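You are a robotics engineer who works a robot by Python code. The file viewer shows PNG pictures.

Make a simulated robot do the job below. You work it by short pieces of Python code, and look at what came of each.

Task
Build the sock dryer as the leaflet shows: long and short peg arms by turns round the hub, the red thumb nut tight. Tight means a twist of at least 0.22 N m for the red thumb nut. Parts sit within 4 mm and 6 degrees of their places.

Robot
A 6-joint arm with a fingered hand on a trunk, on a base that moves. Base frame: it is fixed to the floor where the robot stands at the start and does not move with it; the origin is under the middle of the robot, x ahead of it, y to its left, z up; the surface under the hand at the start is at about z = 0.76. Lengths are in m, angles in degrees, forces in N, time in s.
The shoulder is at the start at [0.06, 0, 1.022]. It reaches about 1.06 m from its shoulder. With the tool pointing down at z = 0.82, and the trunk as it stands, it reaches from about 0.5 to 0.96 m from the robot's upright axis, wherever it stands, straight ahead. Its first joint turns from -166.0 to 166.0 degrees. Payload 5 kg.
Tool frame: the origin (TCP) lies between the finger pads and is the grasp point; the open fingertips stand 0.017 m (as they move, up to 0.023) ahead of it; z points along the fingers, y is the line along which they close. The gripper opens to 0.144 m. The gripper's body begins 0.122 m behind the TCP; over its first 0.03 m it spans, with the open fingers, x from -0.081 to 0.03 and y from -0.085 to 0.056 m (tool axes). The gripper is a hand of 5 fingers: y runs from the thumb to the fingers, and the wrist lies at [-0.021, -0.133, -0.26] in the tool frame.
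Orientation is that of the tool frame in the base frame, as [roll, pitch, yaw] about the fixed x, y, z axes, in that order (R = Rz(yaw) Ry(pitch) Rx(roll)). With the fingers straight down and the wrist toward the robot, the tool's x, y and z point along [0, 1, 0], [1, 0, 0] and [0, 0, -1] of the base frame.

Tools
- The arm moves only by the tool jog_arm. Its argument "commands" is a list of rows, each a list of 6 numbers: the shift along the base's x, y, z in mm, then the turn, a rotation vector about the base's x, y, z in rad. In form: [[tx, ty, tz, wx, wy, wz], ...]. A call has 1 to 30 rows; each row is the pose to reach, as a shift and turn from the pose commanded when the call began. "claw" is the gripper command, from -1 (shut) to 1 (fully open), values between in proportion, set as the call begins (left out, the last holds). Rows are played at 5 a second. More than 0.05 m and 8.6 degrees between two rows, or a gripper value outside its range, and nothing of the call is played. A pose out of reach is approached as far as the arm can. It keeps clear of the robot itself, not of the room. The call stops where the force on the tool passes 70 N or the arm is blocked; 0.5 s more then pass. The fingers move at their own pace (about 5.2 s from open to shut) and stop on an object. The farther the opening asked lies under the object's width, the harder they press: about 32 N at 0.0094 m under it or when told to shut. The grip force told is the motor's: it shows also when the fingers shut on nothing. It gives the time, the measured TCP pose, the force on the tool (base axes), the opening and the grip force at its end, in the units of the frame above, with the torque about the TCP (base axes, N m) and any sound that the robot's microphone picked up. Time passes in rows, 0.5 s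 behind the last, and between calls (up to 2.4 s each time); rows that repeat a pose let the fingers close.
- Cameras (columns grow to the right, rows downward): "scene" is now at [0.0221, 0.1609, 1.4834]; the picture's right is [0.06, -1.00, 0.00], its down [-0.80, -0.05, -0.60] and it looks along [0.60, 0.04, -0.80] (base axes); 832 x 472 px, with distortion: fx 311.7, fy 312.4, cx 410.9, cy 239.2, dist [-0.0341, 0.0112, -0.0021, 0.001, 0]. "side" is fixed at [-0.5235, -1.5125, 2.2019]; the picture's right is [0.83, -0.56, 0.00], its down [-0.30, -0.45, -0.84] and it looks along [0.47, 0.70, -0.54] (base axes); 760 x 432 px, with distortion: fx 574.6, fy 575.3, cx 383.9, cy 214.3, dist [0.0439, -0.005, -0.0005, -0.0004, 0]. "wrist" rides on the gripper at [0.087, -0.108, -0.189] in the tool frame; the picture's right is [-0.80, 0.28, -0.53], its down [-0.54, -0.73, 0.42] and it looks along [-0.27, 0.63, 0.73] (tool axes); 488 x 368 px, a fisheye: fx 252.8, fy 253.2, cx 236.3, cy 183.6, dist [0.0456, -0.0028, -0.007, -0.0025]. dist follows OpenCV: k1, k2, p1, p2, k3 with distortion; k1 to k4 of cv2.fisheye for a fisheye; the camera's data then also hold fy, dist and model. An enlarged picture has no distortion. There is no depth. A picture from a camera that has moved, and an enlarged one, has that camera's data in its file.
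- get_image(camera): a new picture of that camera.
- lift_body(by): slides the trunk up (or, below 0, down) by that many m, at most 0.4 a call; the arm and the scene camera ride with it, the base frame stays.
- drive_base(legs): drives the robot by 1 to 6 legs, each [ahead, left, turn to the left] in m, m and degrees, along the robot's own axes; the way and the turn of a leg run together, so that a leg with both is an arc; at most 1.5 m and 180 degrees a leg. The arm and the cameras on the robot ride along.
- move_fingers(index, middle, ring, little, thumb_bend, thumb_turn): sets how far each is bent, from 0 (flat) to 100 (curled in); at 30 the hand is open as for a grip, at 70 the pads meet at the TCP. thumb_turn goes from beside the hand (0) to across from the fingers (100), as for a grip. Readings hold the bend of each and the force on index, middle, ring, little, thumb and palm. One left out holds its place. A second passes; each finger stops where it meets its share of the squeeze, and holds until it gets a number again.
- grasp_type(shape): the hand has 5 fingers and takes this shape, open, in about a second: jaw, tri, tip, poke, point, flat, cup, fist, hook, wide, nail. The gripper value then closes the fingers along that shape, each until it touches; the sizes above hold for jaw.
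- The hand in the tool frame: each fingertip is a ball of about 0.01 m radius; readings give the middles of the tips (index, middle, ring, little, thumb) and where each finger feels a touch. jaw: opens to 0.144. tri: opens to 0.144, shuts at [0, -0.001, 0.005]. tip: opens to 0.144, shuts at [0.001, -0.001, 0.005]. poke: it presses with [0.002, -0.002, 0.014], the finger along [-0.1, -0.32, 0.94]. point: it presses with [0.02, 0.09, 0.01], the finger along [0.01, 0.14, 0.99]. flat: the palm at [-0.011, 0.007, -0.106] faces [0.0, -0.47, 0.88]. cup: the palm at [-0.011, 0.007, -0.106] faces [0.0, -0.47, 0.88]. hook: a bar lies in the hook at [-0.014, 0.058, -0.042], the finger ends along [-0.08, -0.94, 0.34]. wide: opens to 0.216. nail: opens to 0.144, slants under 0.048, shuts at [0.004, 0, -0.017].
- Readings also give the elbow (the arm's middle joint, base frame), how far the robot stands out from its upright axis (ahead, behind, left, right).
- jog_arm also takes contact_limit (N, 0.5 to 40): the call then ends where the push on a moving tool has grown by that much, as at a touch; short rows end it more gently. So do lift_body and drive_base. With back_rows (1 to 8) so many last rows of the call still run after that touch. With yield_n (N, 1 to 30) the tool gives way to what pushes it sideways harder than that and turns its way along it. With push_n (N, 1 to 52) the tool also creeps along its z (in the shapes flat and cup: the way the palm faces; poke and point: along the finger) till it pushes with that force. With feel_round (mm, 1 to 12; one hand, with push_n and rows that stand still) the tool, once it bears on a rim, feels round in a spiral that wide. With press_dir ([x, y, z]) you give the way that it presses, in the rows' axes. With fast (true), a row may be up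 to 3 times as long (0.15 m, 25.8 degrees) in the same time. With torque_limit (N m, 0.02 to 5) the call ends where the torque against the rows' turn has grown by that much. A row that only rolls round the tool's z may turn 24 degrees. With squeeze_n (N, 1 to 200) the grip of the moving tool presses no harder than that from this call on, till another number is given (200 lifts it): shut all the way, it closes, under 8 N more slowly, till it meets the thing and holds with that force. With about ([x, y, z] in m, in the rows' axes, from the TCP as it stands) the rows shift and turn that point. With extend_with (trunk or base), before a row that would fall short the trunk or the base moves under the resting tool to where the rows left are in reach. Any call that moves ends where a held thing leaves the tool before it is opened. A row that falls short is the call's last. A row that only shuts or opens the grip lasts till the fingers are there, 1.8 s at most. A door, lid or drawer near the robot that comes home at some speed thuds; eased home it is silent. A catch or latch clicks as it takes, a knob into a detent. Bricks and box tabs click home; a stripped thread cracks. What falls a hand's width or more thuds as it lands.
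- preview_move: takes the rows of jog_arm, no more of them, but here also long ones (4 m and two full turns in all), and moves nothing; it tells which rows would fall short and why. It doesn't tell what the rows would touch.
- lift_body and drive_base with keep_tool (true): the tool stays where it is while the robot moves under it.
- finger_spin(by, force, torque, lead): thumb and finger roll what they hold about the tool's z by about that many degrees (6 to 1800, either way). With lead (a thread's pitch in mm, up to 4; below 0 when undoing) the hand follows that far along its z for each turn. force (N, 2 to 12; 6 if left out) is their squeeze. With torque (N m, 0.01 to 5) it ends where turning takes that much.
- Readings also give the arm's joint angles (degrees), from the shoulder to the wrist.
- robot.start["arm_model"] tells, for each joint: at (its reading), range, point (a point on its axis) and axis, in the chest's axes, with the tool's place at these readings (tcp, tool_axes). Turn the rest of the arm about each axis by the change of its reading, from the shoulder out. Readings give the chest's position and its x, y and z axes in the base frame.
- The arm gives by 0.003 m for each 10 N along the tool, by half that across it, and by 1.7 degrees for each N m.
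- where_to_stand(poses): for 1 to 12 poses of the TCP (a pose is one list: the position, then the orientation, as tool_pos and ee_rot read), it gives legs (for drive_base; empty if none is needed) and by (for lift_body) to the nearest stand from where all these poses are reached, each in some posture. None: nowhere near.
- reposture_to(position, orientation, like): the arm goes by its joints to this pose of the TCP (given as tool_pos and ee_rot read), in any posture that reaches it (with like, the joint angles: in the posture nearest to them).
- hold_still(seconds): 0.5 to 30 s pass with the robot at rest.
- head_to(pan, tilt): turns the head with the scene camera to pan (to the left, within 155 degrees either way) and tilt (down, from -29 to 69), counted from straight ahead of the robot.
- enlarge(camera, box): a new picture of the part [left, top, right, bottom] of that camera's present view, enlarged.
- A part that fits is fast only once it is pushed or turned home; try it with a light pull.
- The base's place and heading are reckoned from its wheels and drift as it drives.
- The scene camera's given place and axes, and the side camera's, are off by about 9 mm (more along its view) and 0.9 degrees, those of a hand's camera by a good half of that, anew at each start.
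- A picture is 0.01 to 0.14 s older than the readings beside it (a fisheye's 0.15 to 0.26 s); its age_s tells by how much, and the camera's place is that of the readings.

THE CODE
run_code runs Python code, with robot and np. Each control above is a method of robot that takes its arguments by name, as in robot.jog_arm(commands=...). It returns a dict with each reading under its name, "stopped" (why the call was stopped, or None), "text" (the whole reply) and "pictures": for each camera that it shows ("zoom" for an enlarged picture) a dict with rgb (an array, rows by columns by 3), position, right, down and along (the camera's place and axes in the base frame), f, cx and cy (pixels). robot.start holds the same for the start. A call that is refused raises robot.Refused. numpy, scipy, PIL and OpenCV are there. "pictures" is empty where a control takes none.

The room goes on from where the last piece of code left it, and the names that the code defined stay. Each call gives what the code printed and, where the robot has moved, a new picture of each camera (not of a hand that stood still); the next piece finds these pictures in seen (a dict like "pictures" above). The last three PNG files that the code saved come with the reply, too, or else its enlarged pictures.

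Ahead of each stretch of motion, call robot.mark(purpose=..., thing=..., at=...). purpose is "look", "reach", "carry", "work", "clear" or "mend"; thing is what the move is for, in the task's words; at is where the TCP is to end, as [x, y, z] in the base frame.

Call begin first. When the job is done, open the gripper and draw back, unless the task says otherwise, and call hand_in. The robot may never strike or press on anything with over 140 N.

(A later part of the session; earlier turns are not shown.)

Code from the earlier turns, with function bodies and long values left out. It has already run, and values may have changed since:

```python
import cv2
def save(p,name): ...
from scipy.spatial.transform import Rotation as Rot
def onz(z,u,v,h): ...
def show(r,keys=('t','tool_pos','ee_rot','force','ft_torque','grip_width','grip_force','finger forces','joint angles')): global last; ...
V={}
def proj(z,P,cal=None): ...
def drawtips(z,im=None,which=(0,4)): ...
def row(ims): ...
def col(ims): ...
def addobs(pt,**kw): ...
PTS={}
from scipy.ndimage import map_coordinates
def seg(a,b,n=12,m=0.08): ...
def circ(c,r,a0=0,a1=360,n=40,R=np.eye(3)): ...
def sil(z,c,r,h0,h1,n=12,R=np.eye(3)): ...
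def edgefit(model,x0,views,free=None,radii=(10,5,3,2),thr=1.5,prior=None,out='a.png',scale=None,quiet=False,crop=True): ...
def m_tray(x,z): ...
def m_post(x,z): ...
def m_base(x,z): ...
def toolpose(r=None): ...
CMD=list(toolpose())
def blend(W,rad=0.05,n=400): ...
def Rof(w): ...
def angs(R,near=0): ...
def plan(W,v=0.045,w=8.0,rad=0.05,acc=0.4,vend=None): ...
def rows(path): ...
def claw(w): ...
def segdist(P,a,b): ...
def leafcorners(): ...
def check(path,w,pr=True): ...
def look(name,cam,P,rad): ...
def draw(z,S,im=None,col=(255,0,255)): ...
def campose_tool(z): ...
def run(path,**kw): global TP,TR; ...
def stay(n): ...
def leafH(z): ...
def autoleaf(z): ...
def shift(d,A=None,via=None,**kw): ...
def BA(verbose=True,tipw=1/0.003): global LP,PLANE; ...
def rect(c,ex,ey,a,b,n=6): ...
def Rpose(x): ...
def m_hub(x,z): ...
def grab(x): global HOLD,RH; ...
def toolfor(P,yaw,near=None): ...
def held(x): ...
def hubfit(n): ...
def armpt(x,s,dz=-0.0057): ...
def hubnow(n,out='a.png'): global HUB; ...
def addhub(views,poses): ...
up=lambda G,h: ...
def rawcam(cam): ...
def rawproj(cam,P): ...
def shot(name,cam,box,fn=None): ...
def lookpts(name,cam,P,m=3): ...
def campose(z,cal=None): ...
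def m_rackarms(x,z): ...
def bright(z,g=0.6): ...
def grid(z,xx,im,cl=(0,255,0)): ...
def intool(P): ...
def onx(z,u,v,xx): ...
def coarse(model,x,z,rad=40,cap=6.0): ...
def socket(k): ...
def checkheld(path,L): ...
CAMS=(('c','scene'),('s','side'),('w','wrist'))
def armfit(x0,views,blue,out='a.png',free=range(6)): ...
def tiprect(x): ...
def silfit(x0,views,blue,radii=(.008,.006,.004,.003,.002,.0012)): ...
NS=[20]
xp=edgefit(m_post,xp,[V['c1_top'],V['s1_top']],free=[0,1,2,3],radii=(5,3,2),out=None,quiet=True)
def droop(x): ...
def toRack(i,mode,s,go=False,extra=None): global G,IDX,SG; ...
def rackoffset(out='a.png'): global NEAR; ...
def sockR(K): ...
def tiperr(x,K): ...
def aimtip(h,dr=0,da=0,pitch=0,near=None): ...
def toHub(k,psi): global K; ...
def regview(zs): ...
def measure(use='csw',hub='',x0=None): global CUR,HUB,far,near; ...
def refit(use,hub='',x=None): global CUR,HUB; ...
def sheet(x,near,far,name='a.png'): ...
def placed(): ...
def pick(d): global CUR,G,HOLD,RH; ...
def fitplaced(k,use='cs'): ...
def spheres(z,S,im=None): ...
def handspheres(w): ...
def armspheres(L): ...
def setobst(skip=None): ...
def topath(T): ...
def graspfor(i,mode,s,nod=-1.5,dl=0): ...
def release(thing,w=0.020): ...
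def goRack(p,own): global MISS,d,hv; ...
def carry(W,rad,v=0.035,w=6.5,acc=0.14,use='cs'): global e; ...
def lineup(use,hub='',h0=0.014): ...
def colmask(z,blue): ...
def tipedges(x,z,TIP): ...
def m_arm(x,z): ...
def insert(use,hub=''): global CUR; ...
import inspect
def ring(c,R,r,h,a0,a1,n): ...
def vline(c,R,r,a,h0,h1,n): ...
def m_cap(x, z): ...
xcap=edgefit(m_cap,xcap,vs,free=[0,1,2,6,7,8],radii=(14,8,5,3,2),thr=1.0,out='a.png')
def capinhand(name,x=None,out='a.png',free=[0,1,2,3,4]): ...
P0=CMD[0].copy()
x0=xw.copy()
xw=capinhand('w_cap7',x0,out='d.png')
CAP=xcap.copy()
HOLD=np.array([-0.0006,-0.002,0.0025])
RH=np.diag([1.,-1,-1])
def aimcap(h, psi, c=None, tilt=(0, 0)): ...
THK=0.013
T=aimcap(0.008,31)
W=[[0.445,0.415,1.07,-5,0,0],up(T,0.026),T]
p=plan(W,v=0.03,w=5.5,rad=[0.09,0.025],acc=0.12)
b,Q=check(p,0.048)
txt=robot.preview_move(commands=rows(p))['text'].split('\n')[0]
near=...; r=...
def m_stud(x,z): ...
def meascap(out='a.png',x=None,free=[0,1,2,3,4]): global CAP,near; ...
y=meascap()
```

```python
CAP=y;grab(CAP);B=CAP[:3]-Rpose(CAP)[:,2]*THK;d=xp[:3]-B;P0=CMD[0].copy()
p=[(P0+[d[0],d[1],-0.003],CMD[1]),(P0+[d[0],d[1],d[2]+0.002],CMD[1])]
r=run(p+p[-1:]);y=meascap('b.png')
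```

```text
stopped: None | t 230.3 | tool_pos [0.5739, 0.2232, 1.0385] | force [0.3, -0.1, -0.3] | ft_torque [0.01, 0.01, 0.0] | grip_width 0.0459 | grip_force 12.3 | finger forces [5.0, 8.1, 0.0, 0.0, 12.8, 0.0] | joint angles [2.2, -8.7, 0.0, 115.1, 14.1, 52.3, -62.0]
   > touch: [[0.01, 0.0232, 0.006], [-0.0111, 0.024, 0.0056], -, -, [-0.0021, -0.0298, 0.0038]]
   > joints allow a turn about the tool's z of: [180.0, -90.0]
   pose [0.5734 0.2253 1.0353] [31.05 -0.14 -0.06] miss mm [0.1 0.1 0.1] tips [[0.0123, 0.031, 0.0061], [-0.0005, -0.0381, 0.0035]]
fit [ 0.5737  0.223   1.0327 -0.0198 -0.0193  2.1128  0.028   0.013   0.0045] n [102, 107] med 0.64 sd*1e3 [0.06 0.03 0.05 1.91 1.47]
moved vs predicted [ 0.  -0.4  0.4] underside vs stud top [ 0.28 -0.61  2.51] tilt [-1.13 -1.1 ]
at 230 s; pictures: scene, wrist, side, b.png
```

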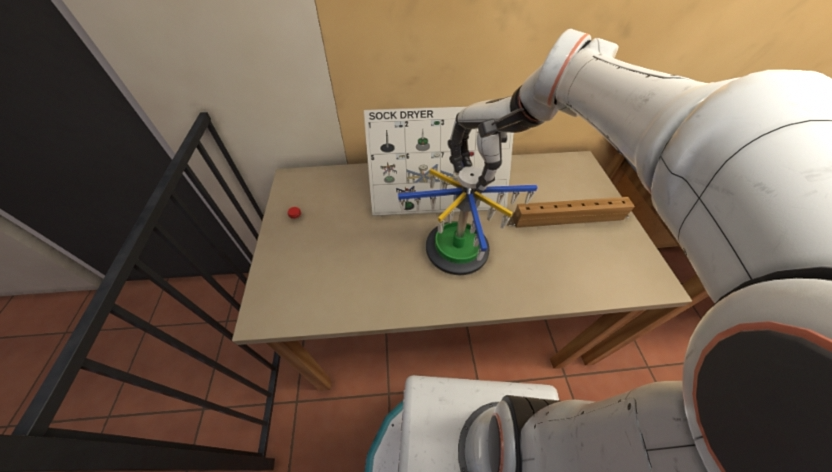

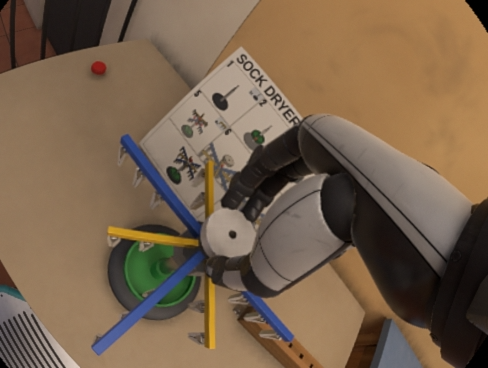

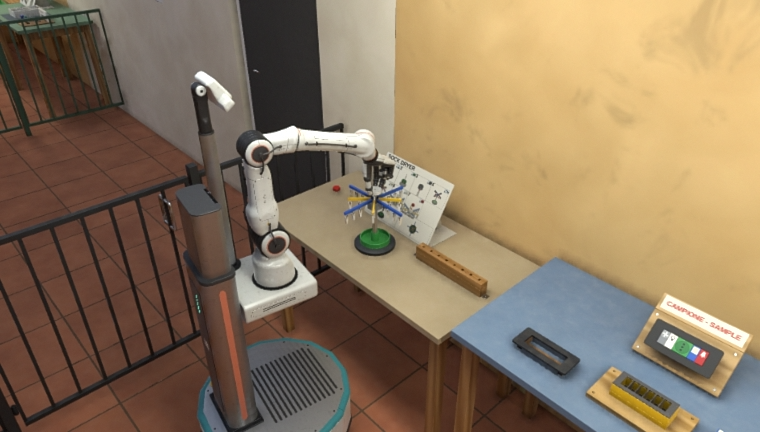

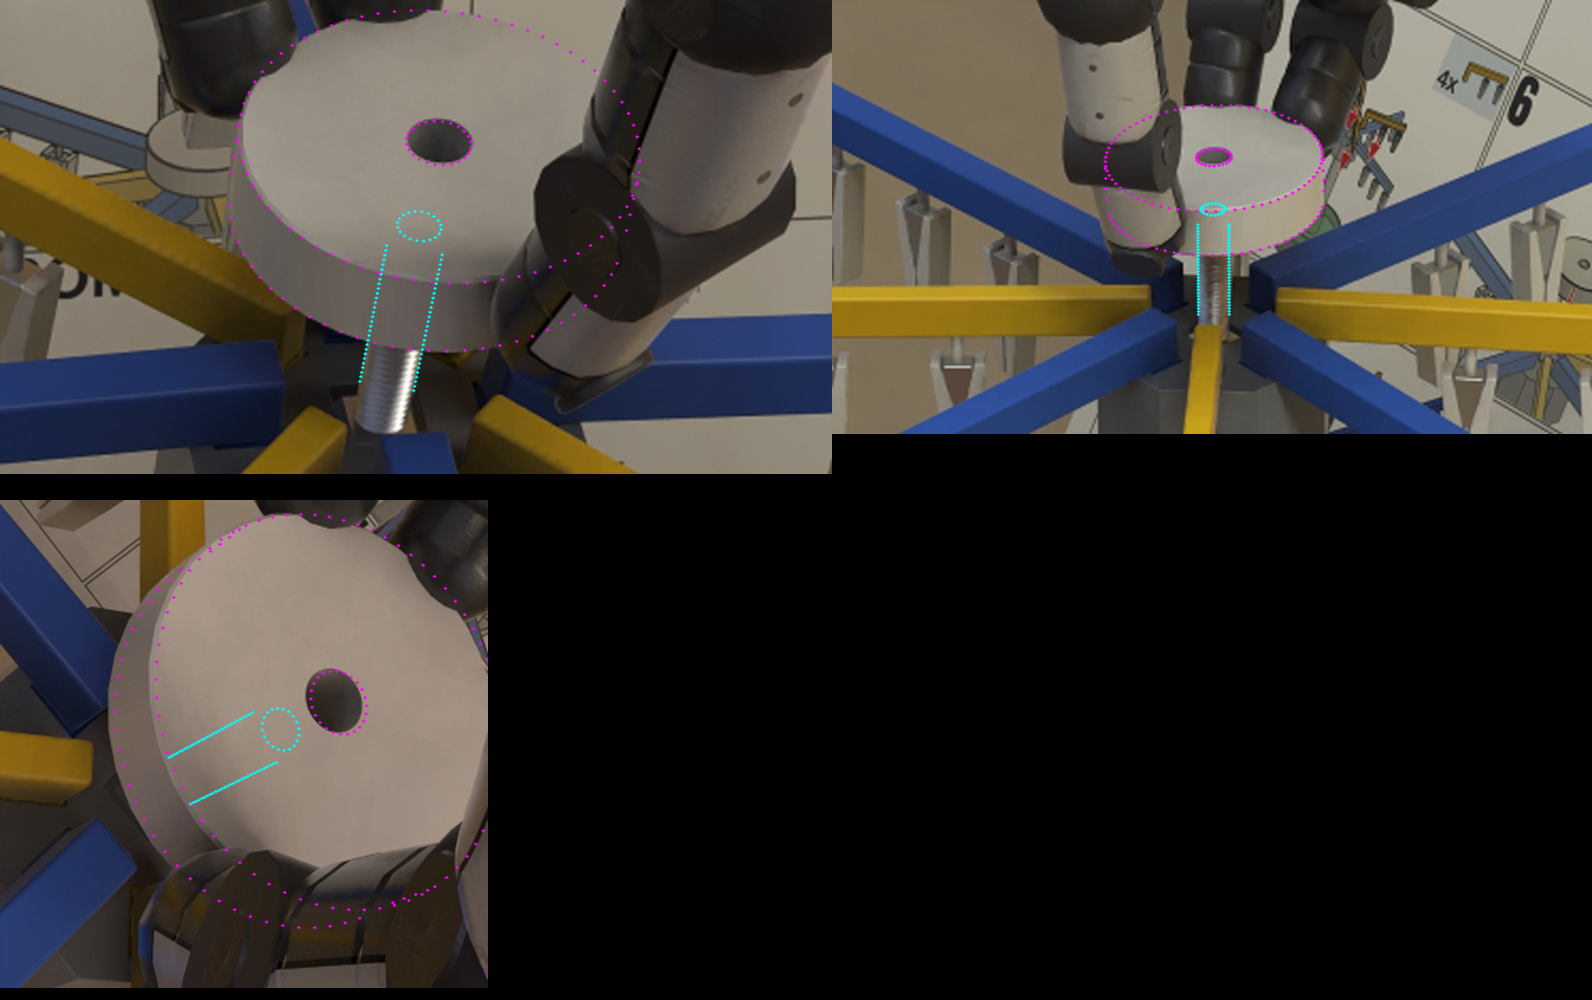

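```python
CAP=y;grab(CAP);P0=CMD[0].copy()
p=[(P0+[-0.00015,0.0005,-h/1000],CMD[1]) for h in (1.5,3.5,6,9.5,13.5,17.5,21,24,25.8,27,27.8)]
robot.mark(purpose='carry',thing='white cap',at=p[-1][0].tolist())
r=run(p,contact_limit=3.5);y=meascap('c.png')
```

```text
stopped: None | t 232.7 | tool_pos [0.5729, 0.2236, 1.0124] | force [-0.2, -0.3, 1.5] | ft_torque [0.0, -0.01, -0.02] | grip_width 0.0459 | grip_force 11.8 | finger forces [5.3, 8.2, 0.0, 0.0, 12.7, 0.0] | joint angles [2.1, -7.7, 0.0, 118.0, 17.3, 48.2, -63.5]
   > touch: [[0.0097, 0.0233, 0.0054], [-0.0111, 0.0228, 0.005], -, -, [-0.002, -0.0295, 0.0046]]
   > joints allow a turn about the tool's z of: [20.0, -90.0]
   pose [0.5724 0.2242 1.0098] [30.99 -0.05  0.  ] miss mm [-0.9 -1.6  2.2] tips [[0.0123, 0.031, 0.0061], [-0.0005, -0.0381, 0.0035]]
fit [ 0.5736  0.2235  1.0061  0.0001 -0.0102  2.1117  0.028   0.013   0.0045] n [100, 106] med 0.49 sd*1e3 [0.06 0.03 0.05 2.13 1.83]
moved vs predicted [ 0.9  1.5 -1.1] underside vs stud top [  0.04   0.11 -24.11] tilt [ 0.   -0.59]
at 233 s; pictures: scene, wrist, side, c.png
```

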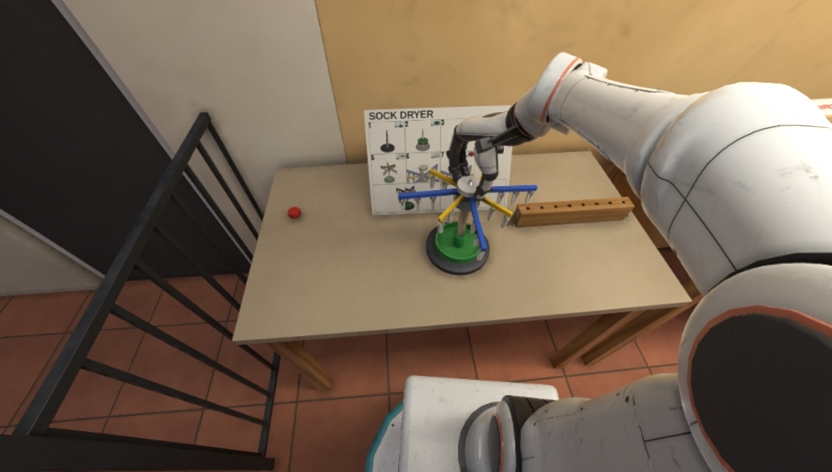

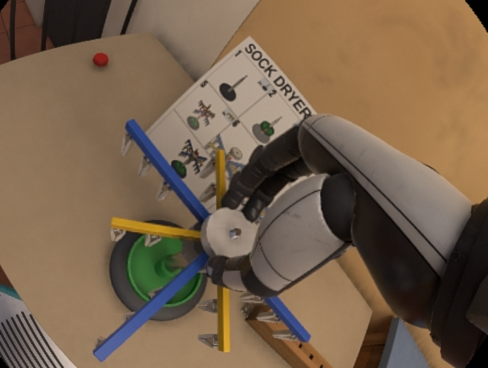

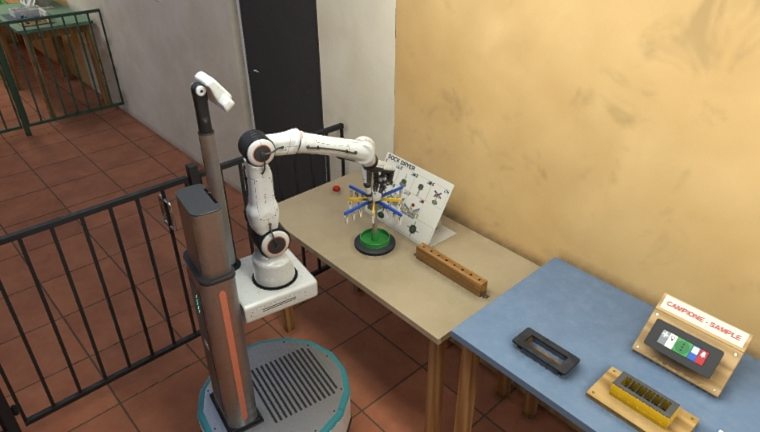

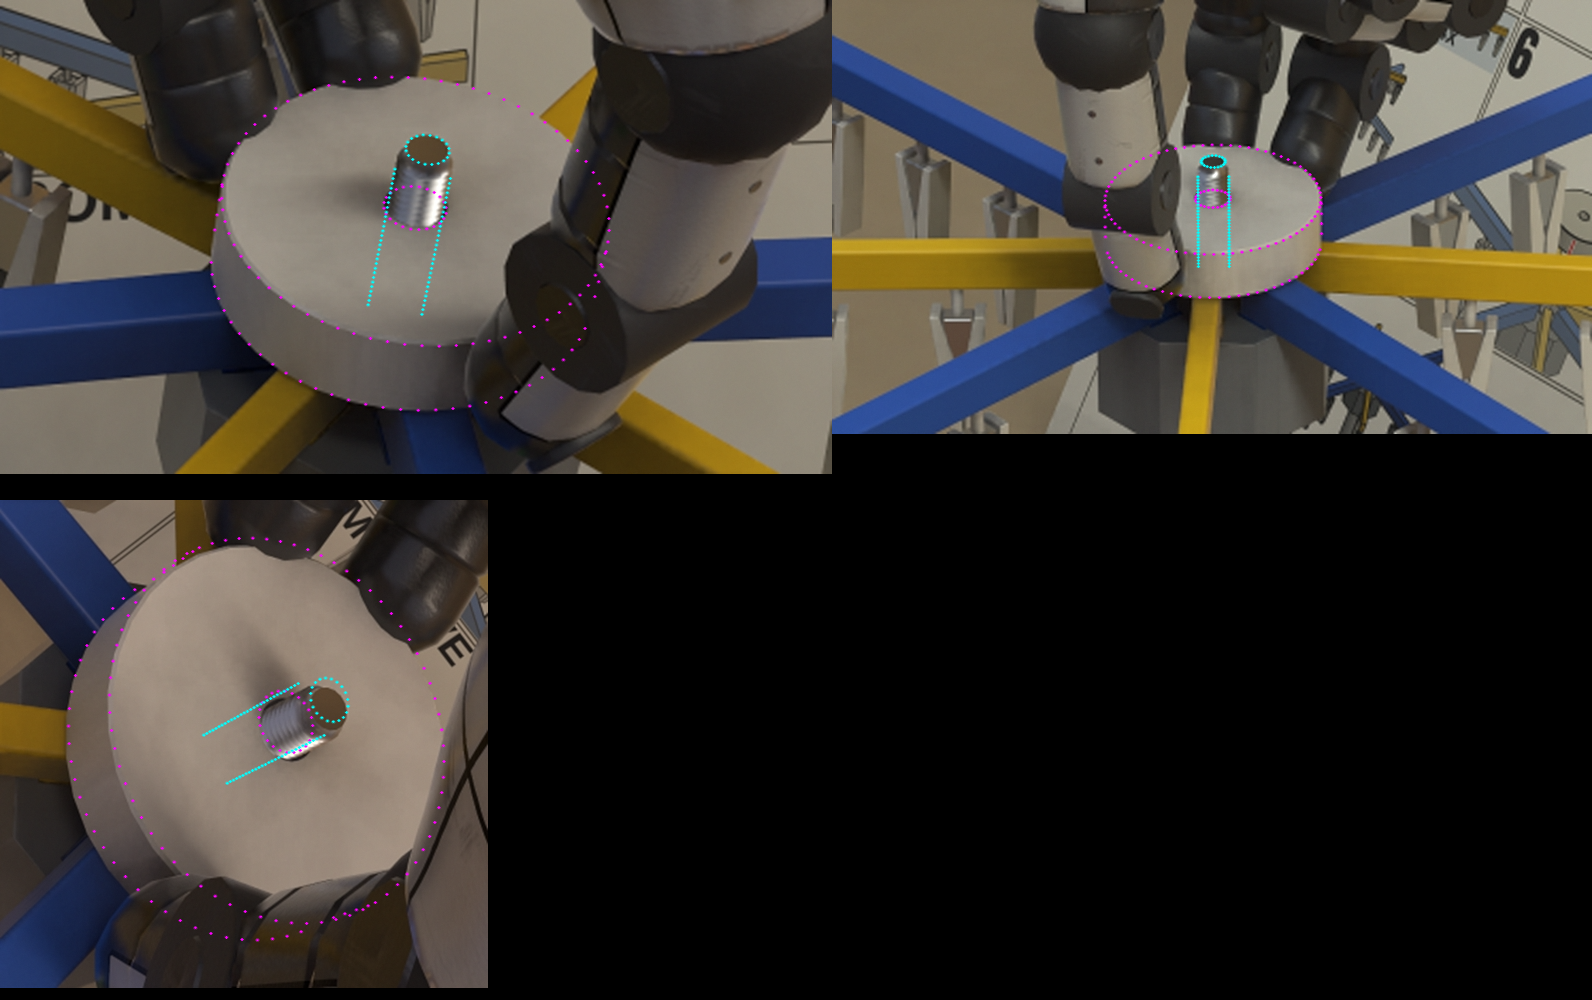

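```python
CAP=y
zw=look('w_nut3','wrist',PTS['nut']-[0,0,.01],0.028)
def crop(z,P,rad=150,s=2):
    c=proj(z,P);c=np.array(c).ravel();im=z['rgb'];M=np.array([[s,0,(rad-c[0])*s],[0,s,(rad-c[1])*s]],float)
    return cv2.warpAffine(im,M,(int(2*rad*s),int(2*rad*s)),flags=cv2.INTER_CUBIC)
def gam(im,g=0.6): return (255*(im/255.)**g).astype(np.uint8)
P=PTS['nut']-[0,0,.01]
save(col([row([gam(crop(V['c_nut2'],P,125,2)),gam(crop(V['s_nut2'],P,83,3)),gam(zw['rgb'])]),row([gam(V[k]['rgb']) for k in ('w6_nut','w8_nut','w10_nut')])]),'d.png')
zt=look('w_stud','wrist',xp[:3]-[0,0,.005],0.009);zt2=look('c_stud','scene',xp[:3]-[0,0,.005],0.009)
save(row([zt['rgb'],crop(zt2,xp[:3]-[0,0,.005],60,4)]),'e.png')
```

```text
at 233 s; pictures: d.png, e.png
```

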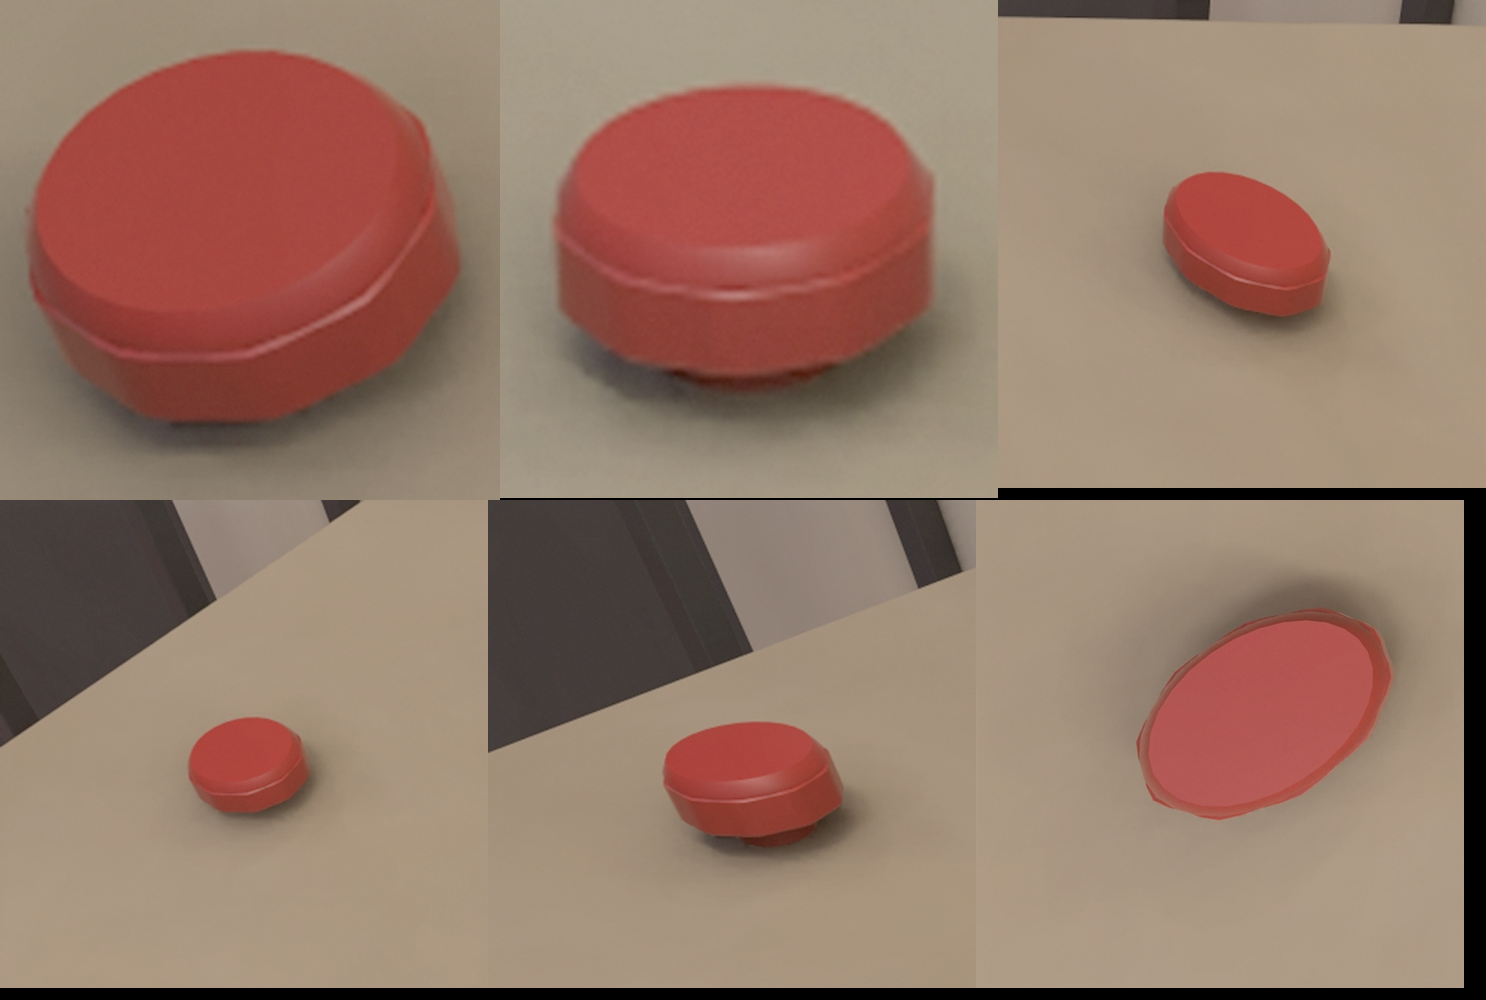

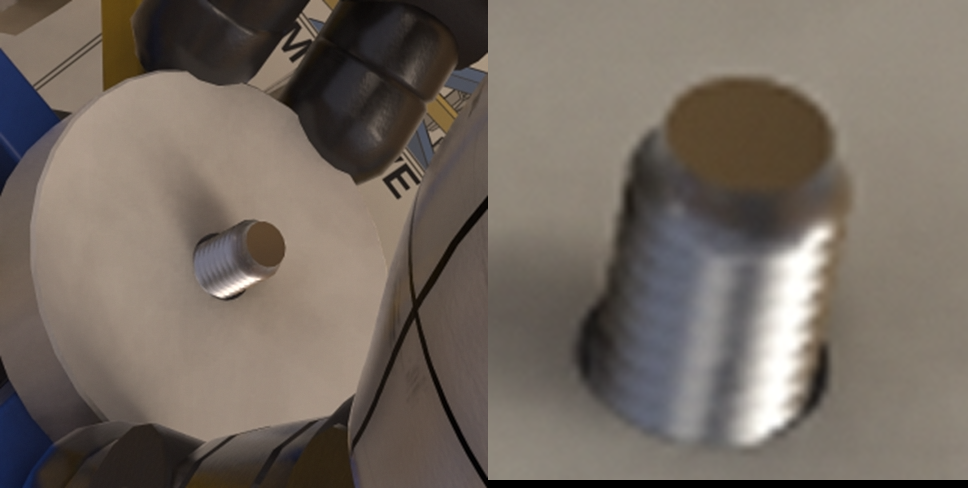

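```python
NG=12
def m_nut(x,z):
    # top centre, tilt2, yaw, Rcirc, rtop, d1, d2, H, rboss
    c=x[:3];R=Rpose(x);o=R.T@(campose(z)[0]-c);a=np.arctan2(o[1],o[0]);Rn,rt,d1,d2,H,rb=x[6:12];tn=o[2]/np.hypot(o[0],o[1])
    E=[];add=lambda e,v:E.append(np.c_[e,np.broadcast_to(v,len(e))])
    add(ring(c,R,rt,0,a+np.pi-1.35,a+np.pi+1.35,34),1)
    add(ring(c,R,rt,0,a-1.6,a+1.6,24),TOPFRONT)
    for k in range(NG):
        a0,a1=2*np.pi*(k-.5)/NG,2*np.pi*(k+.5)/NG;v=np.cos(2*np.pi*k/NG-a)>0.1
        e=seg(c+R@[Rn*np.cos(a0),Rn*np.sin(a0),-d2],c+R@[Rn*np.cos(a1),Rn*np.sin(a1),-d2],7,0.12);add(e,v)
        e=seg(c+R@[Rn*np.cos(a0),Rn*np.sin(a0),-d1],c+R@[Rn*np.cos(a1),Rn*np.sin(a1),-d1],4,0.15);add(e,v)
        s=(np.cos(2*np.pi*k/NG-a)>0.02)!=(np.cos(2*np.pi*(k+1)/NG-a)>0.02)
        add(vline(c,R,Rn-.0001,a1,-d1-.001,-d2+.001,8),s)
    e=ring(c,R,rb,-H,a-1.2,a+1.2,20);an=np.linspace(-1.2,1.2,20)
    add(e,np.hypot(rb*np.cos(an)+(H-d2)/tn,rb*np.sin(an))>Rn+0.0006)
    return np.vstack(E)
TOPFRONT=0
xn=np.r_[PTS['nut'],0,0,0,0.019,0.016,0.004,0.014,0.021,0.009]
best=[]
z=V['w10_nut']
vs=[V['c_nut2'],V['s_nut2']]
def score(model,x,vs):
    sc=0
    for z in vs:
        if 'sm' not in z: z['sm']=cv2.GaussianBlur(z['rgb'].astype(np.float32),(0,0),1.0)
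        S=model(x,z);S=S[S[:,6]>0];p=proj(z,S[:,:3]);t=proj(z,S[:,:3]+1e-4*S[:,3:6])-p;t/=np.linalg.norm(t,axis=1)[:,None];n=np.c_[-t[:,1],t[:,0]]
        f=lambda q:np.stack([map_coordinates(z['sm'][...,c],[q[:,1],q[:,0]],order=1,mode='nearest') for c in range(3)],-1)
        sc+=np.sqrt(np.linalg.norm(f(p+n*.7)-f(p-n*.7),axis=1)).mean()
    return sc
for NG in (10,12):
  for yaw in (0,10,20):
    x0=xn.copy();x0[5]=np.radians(yaw)
    x=edgefit(m_nut,x0,vs,free=[0,1,2,5,6,7,8,9],radii=(10,7,5,3,2),thr=1.0,out=None,quiet=True);best.append((score(m_nut,x,vs),NG,x));print(NG,round(best[-1][0],3),x[:3],np.degrees(x[5]).round(1),x[6:]*1000)
_,NG,xn=max(best,key=lambda t:t[0])
ims=[]
for k in ('c_nut2','s_nut2','w8_nut','w10_nut','w_nut3','w6_nut'):
    z=V[k];x0=xn.copy();x0[:3]+=coarse(m_nut,x0,z,rad=30);x0[:3]=onz(z,*proj(z,x0[:3]),xn[2])
    x=edgefit(m_nut,x0,[z],free=[0,1,5,6,7,9]+([10,11] if k in('w8_nut',) else []),radii=(6,4,3,2),thr=1.0,out=None,quiet=True);print(k,((x-xn)[:2]*1000).round(1),np.degrees(x[5]).round(1),x[6:]*1000)
    z2=dict(z);z2['rgb']=draw(z,m_nut(x,z),col=(0,255,255));ims.append(crop(z2,x[:3]-[0,0,.008],135,2))
save(col([row(ims[:3]),row(ims[3:])]),'a.png')
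```

```text
10 8.324 [0.6634 0.7228 0.7796] 4.3 [20.3907 17.8508  4.6149 13.5518 21.      9.    ]
10 8.323 [0.6634 0.7228 0.7796] 4.4 [20.3909 17.8499  4.6104 13.5453 21.      9.    ]
10 8.19 [0.6634 0.7229 0.7796] 6.3 [20.2763 17.8316  4.7583 13.7126 21.      9.    ]
12 7.965 [0.6632 0.7227 0.7797] -8.1 [20.2184 17.9547  4.5943 13.5284 21.      9.    ]
12 7.947 [0.6635 0.723  0.7796] 15.3 [20.2804 17.761   4.6324 13.6372 21.      9.    ]
12 7.975 [0.6632 0.7227 0.7796] 21.4 [20.2134 17.956   4.5578 13.5259 21.      9.    ]
c_nut2 [0.2 0.1] 4.6 [20.4439 17.7181  4.6149 13.609  21.      9.    ]
s_nut2 [-0.4  0.1] 4.3 [20.5342 17.6638  4.6149 13.5836 21.      9.    ]
w8_nut [0.1 0.4] 4.0 [20.4879 17.5625  4.6149 13.7887 22.2536  9.0325]
w10_nut [-0.5 -1.7] 3.7 [20.6282 17.4957  4.6149  5.4318 21.      9.    ]
w_nut3 [-0.5  0. ] 3.9 [20.488  17.7345  4.6149 13.6085 21.      9.    ]
w6_nut [-1.   1.5] 4.2 [20.4035 17.9196  4.6149 13.4367 21.      9.    ]
at 233 s; pictures: a.png
```

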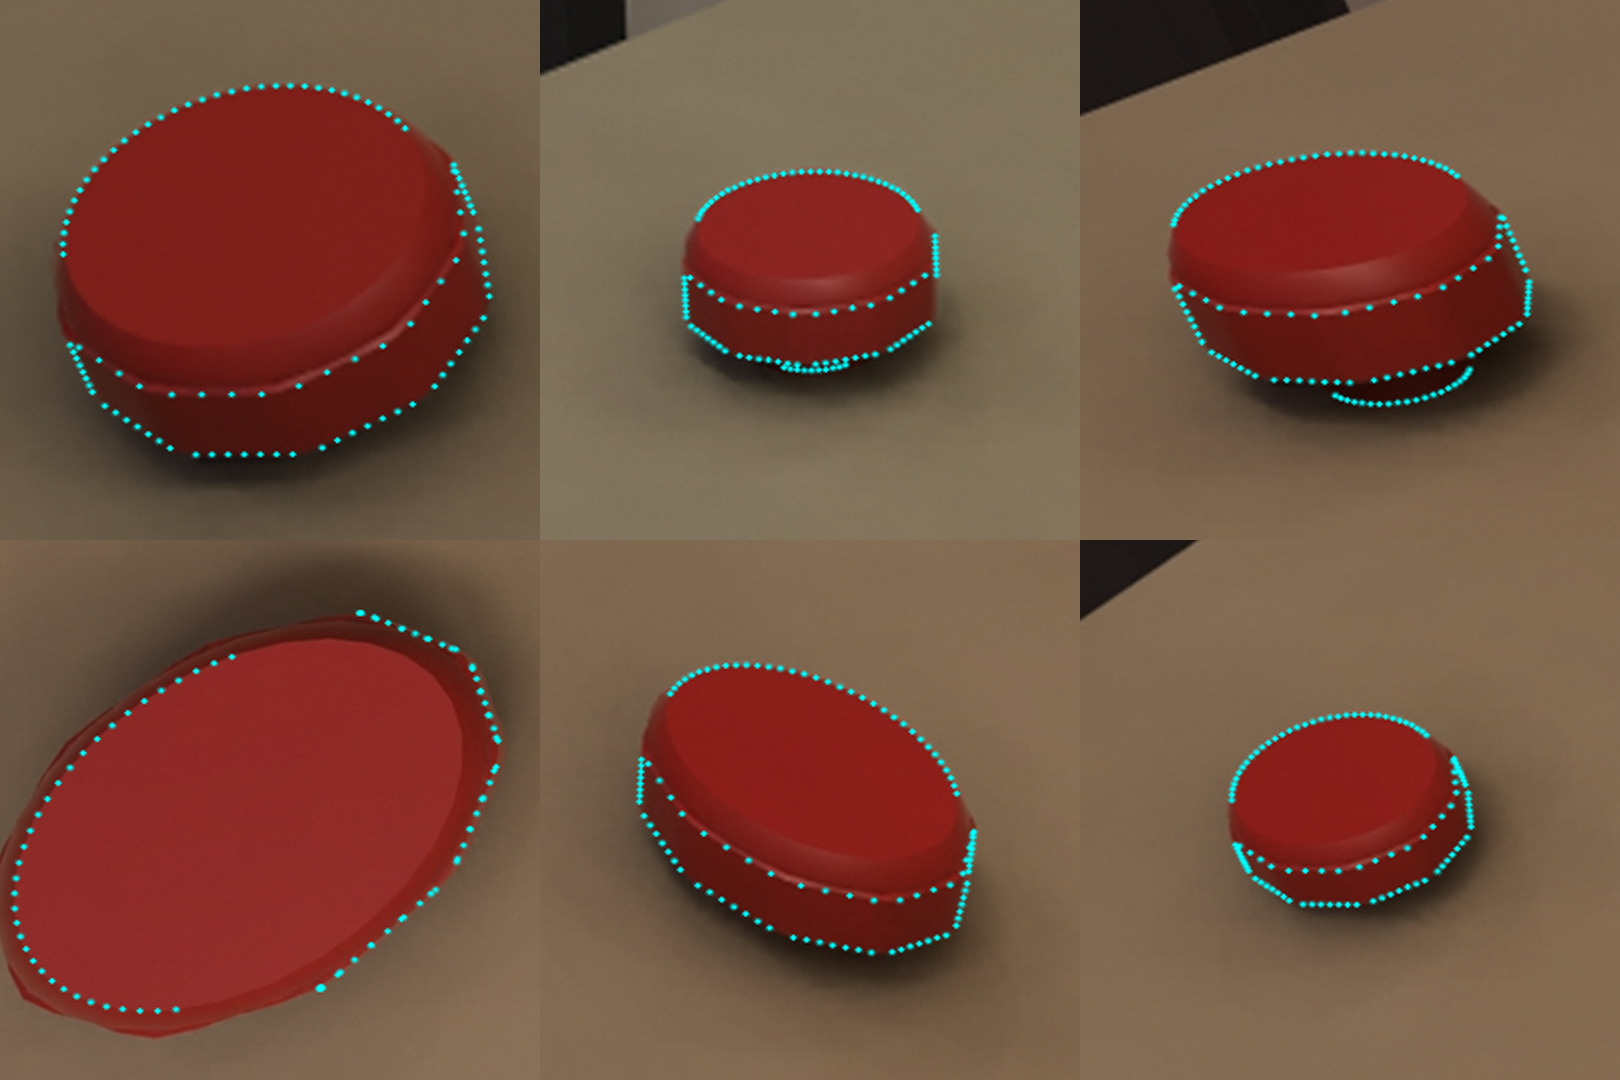

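```python
xn[6:]=[0.0205,0.0177,0.0046,0.0136,0.022,0.009];xn[5]=np.radians(4.2)
robot.mark(purpose='clear',thing='white cap',at=(CMD[0]+[0,0.02,0.06]).tolist())
r=run(stay(1),claw=claw(0.060))
if max(r['finger forces'])<1.5:
    a0=angs(CMD[1]);p=plan([[*(CMD[0]+[0,0,.04]),*a0],[*(CMD[0]+[0,0.02,.06]),*a0]],v=0.03,rad=0.02,acc=0.3);b,Q=check(p,0.06)
    r=run(p)
    robot.mark(purpose='reach',thing='red thumb nut',at=[*xn[:2].tolist(),0.777])
    r=robot.grasp_type(shape='tip');show(r);CMD[:]=toolpose();a0=angs(CMD[1])
    for psi in (4.2,40.2):
        A=[psi,0,-0.8];G=np.r_[xn[:2],xn[2]-0.022+0.0148+0.0046,A]
        W=[[0.60,0.50,1.07,(psi+a0[0])/2,0,0],up(G,0.09),up(G,0.022)]
        p=plan(W,v=0.04,w=8,rad=[0.1,0.05],acc=0.2);b,Q=check(p,0.1);print(robot.preview_move(commands=rows(p))['text'].split('\n')[0]);print(Q[::3,:6].round(0))
```

```text
stopped: None | t 234.2 | tool_pos [0.5728, 0.2239, 1.0095] | force [-0.5, -0.2, 1.5] | ft_torque [0.03, -0.05, -0.03] | grip_width 0.0616 | grip_force 0.0 | finger forces [0.0, 1.0, 0.0, 0.0, 0.0, 0.1] | joint angles [2.1, -7.7, 0.0, 118.1, 17.4, 48.0, -63.5]
   > mean force: [-0.08, 0.13, 1.53]
   > touch: [-, [-0.0144, 0.0371, 0.0174], -, -, -]
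   > joints allow a turn about the tool's z of: [20.0, -90.0]
   pose [0.5744 0.2259 1.0077] [31.13 -0.01 -0.24] miss mm [ 2.1  1.7 -2.1] tips [[0.0118, 0.043, 0.0056], [0.0002, -0.0427, 0.0036]]
rows 5 clear {'post': (25, 0, 0), 'hub': (11, 0, 0), 'p6': (28, 0, 0), 'p6_0': (72, 0, 0), 'p4': (12, 0, 0), 'p4_0': (47, 0, 0), 'p4_1': (75, 0, 0), 'p0': (8, 0, 27), 'p0_0': (37, 0, 29), 'p0_1': (57, 0, 30), 'p2': (25, 0, 12), 'p2_0': (58, 0, 12), 'p1': (9, 0, 12), 'p1_0': (30, 0, 12), 'p1_1': (54, 0, 13), 'p3': (26, 0, 0), 'p3_0': (57, 0, 0), 'p7': (26, 0, 27), 'p7_0': (50, 0, 27), 'p7_1': (76, 0, 27), 'p5': (13, 0, 0), 'p5_0': (37, 0, 0), 'p5_1': (63, 0, 0)} q end [ -1.  -9. 111.  10.  55. -56.] max dq [1.3 0.6 2.2 2.5 2.6 2.3] err 0.1 min sv 0.088
stopped: None | t 235.8 | tool_pos [0.5729, 0.2441, 1.0707] | force [0.0, -0.6, 0.3] | ft_torque [0.0, 0.0, 0.0] | grip_width 0.0599 | grip_force 0.0 | finger forces [0.0, 0.1, 0.1, 0.0, 0.0, 0.1] | joint angles [-1.0, -9.6, 0.0, 111.5, 9.2, 55.5, -56.3]
   > joints allow a turn about the tool's z of: [160.0, -90.0]
   pose [0.5721 0.2461 1.0673] [31.1  -0.11  0.2 ] miss mm [-2.3  0.2 -0.4] tips [[0.0126, 0.0401, 0.0057], [0.0002, -0.0427, 0.0036]]
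stopped: None | t 236.7 | tool_pos [0.5729, 0.244, 1.0703] | ee_rot [180.0, 0.0, 121.1] | force [0.7, 0.8, -0.9] | ft_torque [0.02, 0.03, 0.02] | grip_width 0.1318 | grip_force 0.0 | finger forces [0.1, 0.1, 0.0, 0.0, 0.0, 0.1] | joint angles [-0.9, -9.6, 0.0, 111.5, 9.4, 55.5, -56.5]
rows 20 clear {'post': (58, 0, 0), 'table': (25, 19, 0), 'hub': (62, 0, 0), 'p4': (61, 0, 0), 'p0': (71, 0, 27), 'p2': (67, 5, 0), 'p1': (62, 0, 12), 'p1_0': (76, 0, 27), 'p1_1': (76, 2, 27), 'p3': (62, 2, 0), 'p3_0': (75, 2, 0), 'p5': (71, 0, 0)} q end [-50.  56.  59. -53.  52.  55.] max dq [ 5.4  6.1  6.3  6.5  2.1 11.1] err 0.1 min sv 0.069
every row is in reach
[[ -3.  -9. 112.   8.  54. -53.]
 [-14.  -7. 109.  -1.  49. -32.]
 [-29.   1. 101. -20.  48.  -0.]
 [-39.  14.  91. -35.  50.  23.]
 [-45.  30.  79. -44.  50.  40.]
 [-50.  48.  62. -50.  56.  48.]
 [-50.  55.  58. -52.  53.  55.]]
rows 20 clear {'post': (58, 0, 0), 'table': (25, 19, 0), 'hub': (62, 0, 0), 'p6': (80, 0, 0), 'p4': (61, 0, 0), 'p0': (71, 0, 27), 'p2': (66, 5, 0), 'p2_1': (80, 4, 0), 'p2_2': (80, 5, 0), 'p1': (62, 0, 12), 'p1_0': (76, 0, 27), 'p1_1': (77, 2, 27), 'p3': (62, 2, 0), 'p3_0': (76, 2, 0), 'p5': (71, 0, 0)} q end [-43.  51.  67. -12.  28.  -0.] max dq [4.6 5.3 4.9 2.9 2.3 5.7] err 0.1 min sv 0.065
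every row is in reach
[[ -3.  -9. 112.   9.  54. -54.]
 [-12.  -6. 108.   4.  51. -43.]
 [-25.   2. 100.  -4.  49. -27.]
 [-34.  14.  91.  -9.  44. -15.]
 [-39.  28.  82. -11.  38.  -8.]
 [-43.  43.  69. -13.  35.  -4.]
 [-43.  50.  67. -12.  29.  -1.]]
at 237 s; pictures: scene, wrist, side
```

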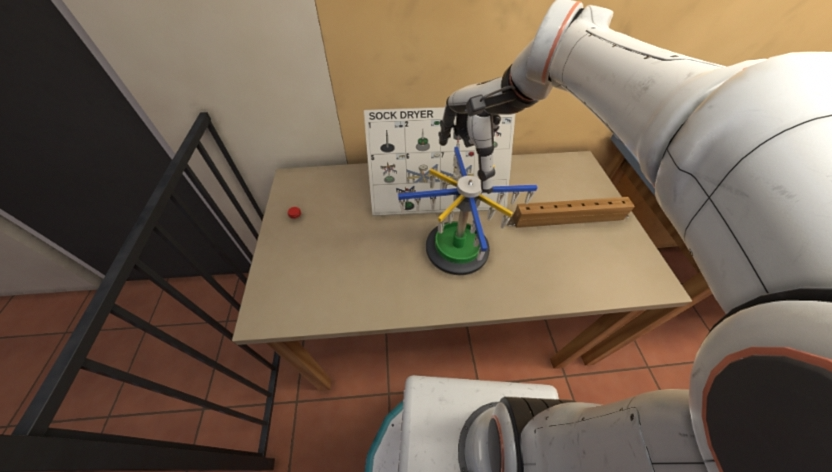

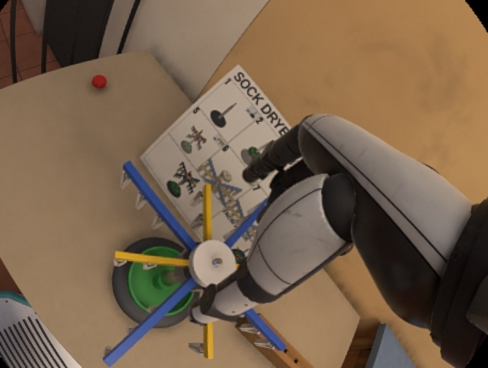

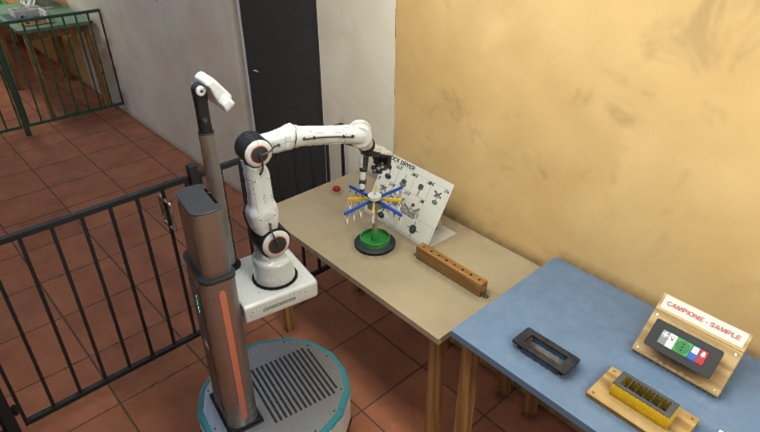

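```python
A=[40.2,0,-0.8];G=np.r_[xn[:2],xn[2]-0.022+0.0148+0.0046,A]
W=[[0.60,0.50,1.06,35,0,0],up(G,0.08),up(G,0.016)]
p=plan(W,v=0.04,w=8,rad=[0.1,0.05],acc=0.18);b,Q=check(p,0.1)
r=run(p+p[-1:],claw=claw(0.052));MISS=CMD[0]-p[-1][0]
def nutw(name,x,out,free=[0,1,2,5]):
    z=look(name,'wrist',x[:3]-[0,0,.005],0.04);x0=x.copy();x0[:3]+=coarse(m_nut,x0,z,rad=40)
    xw=edgefit(m_nut,x0,[z],free=free,radii=(8,5,3,2),thr=1.0,out=None,quiet=True);print('off',((xw-x)[:3]*1000).round(1),'top in tool',(intool(xw[:3])*1000).round(1),'axis in tool',np.degrees(CMD[1].T@Rpose(xw)[:,2])[:2].round(1),'tilt,yaw',np.degrees(xw[3:6]).round(1))
    zs=look(name+'s','side',x[:3],0.045);zc=look(name+'c','scene',x[:3],0.045)
    save(col([row([drawtips(zs,draw(zs,m_nut(x,zs))),draw(z,m_nut(xw,z),col=(0,255,255))]),drawtips(zc,draw(zc,m_nut(x,zc)))]),out);return xw
xw=nutw('w_nut4',xn,'b.png')
```

```text
rows 20 clear {'post': (58, 0, 0), 'table': (19, 19, 0), 'hub': (62, 0, 0), 'p6': (79, 0, 0), 'p4': (61, 0, 0), 'p0': (71, 0, 27), 'p2': (60, 5, 0), 'p2_0': (77, 4, 0), 'p2_1': (76, 4, 0), 'p2_2': (74, 5, 0), 'p1': (61, 2, 27), 'p1_0': (75, 0, 27), 'p1_1': (75, 2, 27), 'p3': (60, 2, 0), 'p3_0': (74, 2, 0), 'p5': (70, 0, 0)} q end [-43.  51.  67. -12.  28.   0.] max dq [4.5 5.5 5.1 3.  2.3 5.9] err 0.1 min sv 0.064
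stopped: None | t 241.8 | tool_pos [0.6646, 0.721, 0.7961] | force [0.5, 0.2, -0.4] | ft_torque [-0.03, -0.01, 0.01] | grip_width 0.0511 | grip_force 0.0 | finger forces [0.0, 0.0, 0.1, 0.0, 0.0, 0.0] | joint angles [-43.3, 50.3, 0.0, 68.1, -11.8, 27.6, 0.0]
   > joints allow a turn about the tool's z of: [0.0, 0.0]
   pose [0.6638 0.7243 0.7937] [39.98  0.12 -0.72] miss mm [0.4 1.5 0.6] tips [[-0.0004, 0.0352, 0.0048], [0.0003, -0.0365, 0.0052]]
off [-1.8  1.8  0.2] top in tool [ 1.6 -1.7 13.8] axis in tool [0.1 0.7] tilt,yaw [0.  0.  3.8]
at 242 s; pictures: scene, wrist, side, b.png
```

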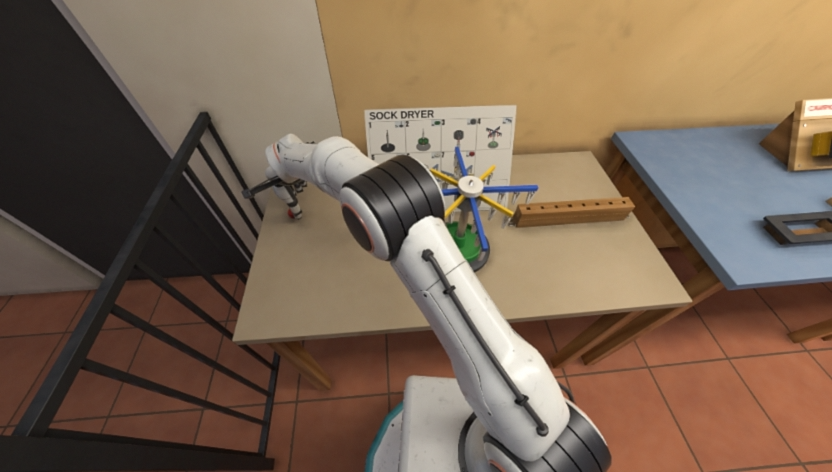

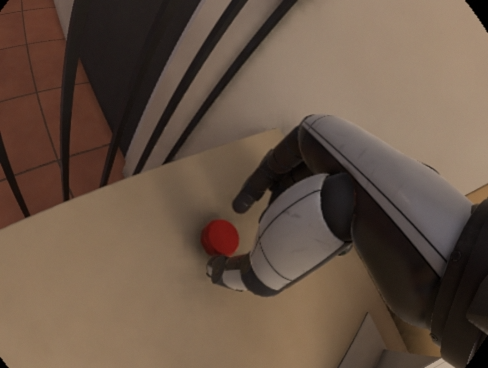

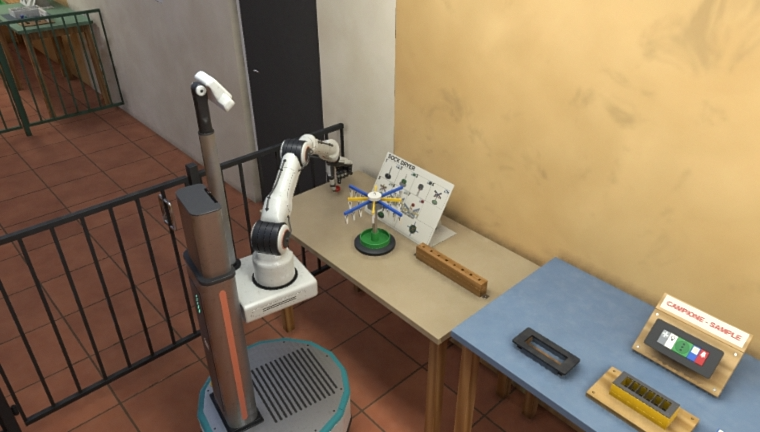

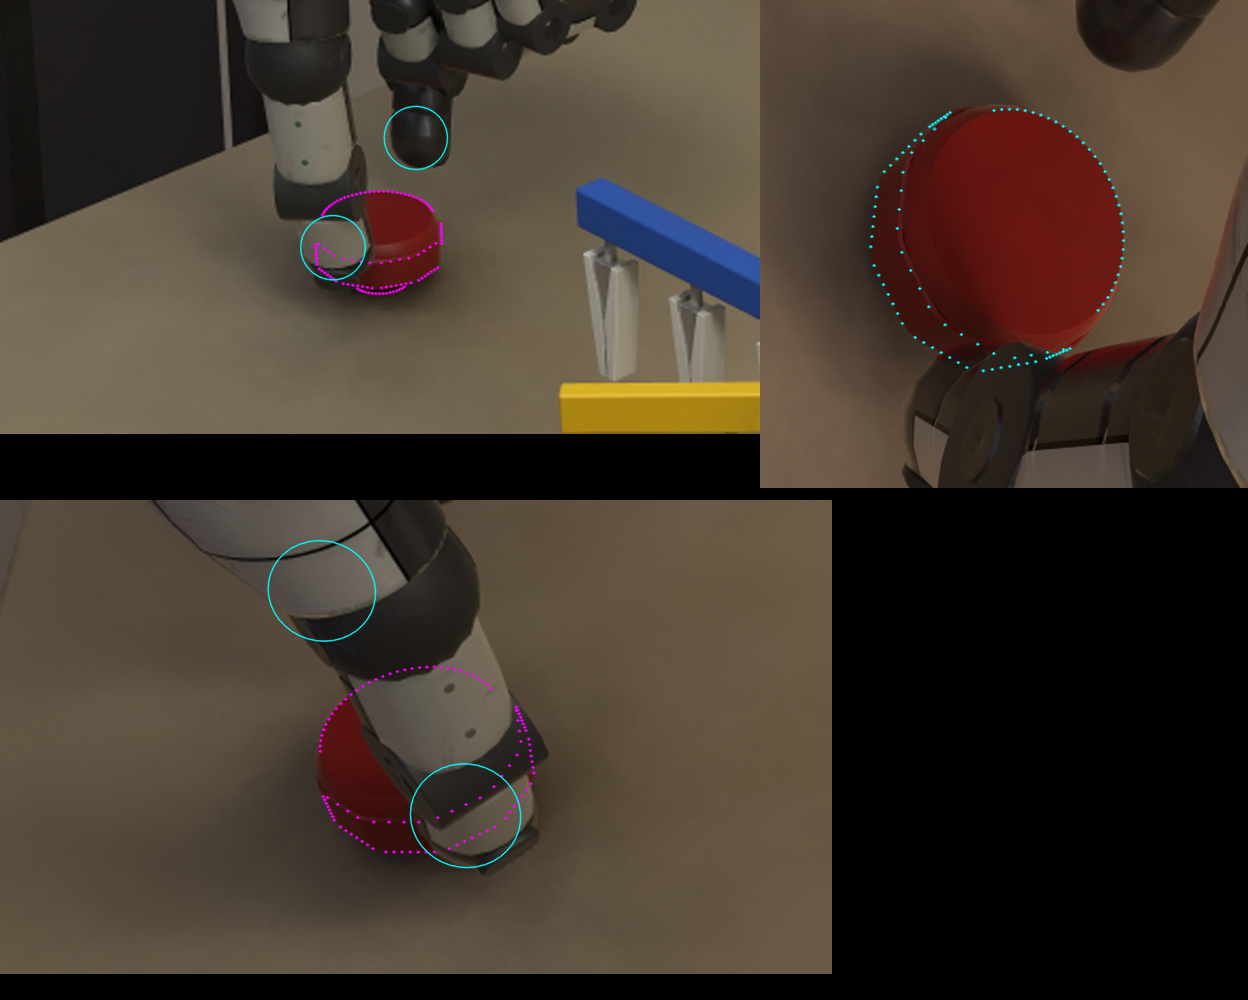

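```python
P0=CMD[0].copy();d=CMD[1]@np.array([0.002,-0.001,0]);d[2]=0;R_=Rof([40.0,0,-0.8])
p=[(P0+d*min(1,h/10)+[0,0,-h/1000],R_) for h in (4,9,13.5,16.5,18)]
r=run(p,contact_limit=4)
xw=nutw('w_nut5',xw,'c.png')
t=intool(xw[:3])
if abs(t[0]+0.0005)<0.0014 and -0.0075<t[2]<-0.0035 and max(r['finger forces'])<3:
    r=run(stay(1),claw=-1,squeeze_n=12);print(r['fingertips'])
    xw=nutw('w_nut6',xw,'c.png',free=[0,1,2,3,4,5])
```

```text
stopped: None | t 243.1 | tool_pos [0.6624, 0.7216, 0.7786] | force [0.1, 0.7, -0.3] | ft_torque [-0.01, 0.03, -0.02] | grip_width 0.0511 | grip_force 0.1 | finger forces [0.0, 0.0, 0.0, 0.0, 0.0, 0.1] | joint angles [-43.5, 51.5, 0.0, 68.6, -12.0, 25.6, 1.3]
   > joints allow a turn about the tool's z of: [0.0, 0.0]
   pose [0.6619 0.7246 0.7752] [40.05 -0.03 -0.69] miss mm [ 0.2 -0.6 -0.4] tips [[-0.0004, 0.0352, 0.0048], [0.0003, -0.0365, 0.0052]]
off [ 0.2 -0.6 -1.8] top in tool [-0.4 -0.4 -2.8] axis in tool [-0.   0.7] tilt,yaw [0.  0.  4.2]
at 243 s; pictures: scene, wrist, side, c.png
```

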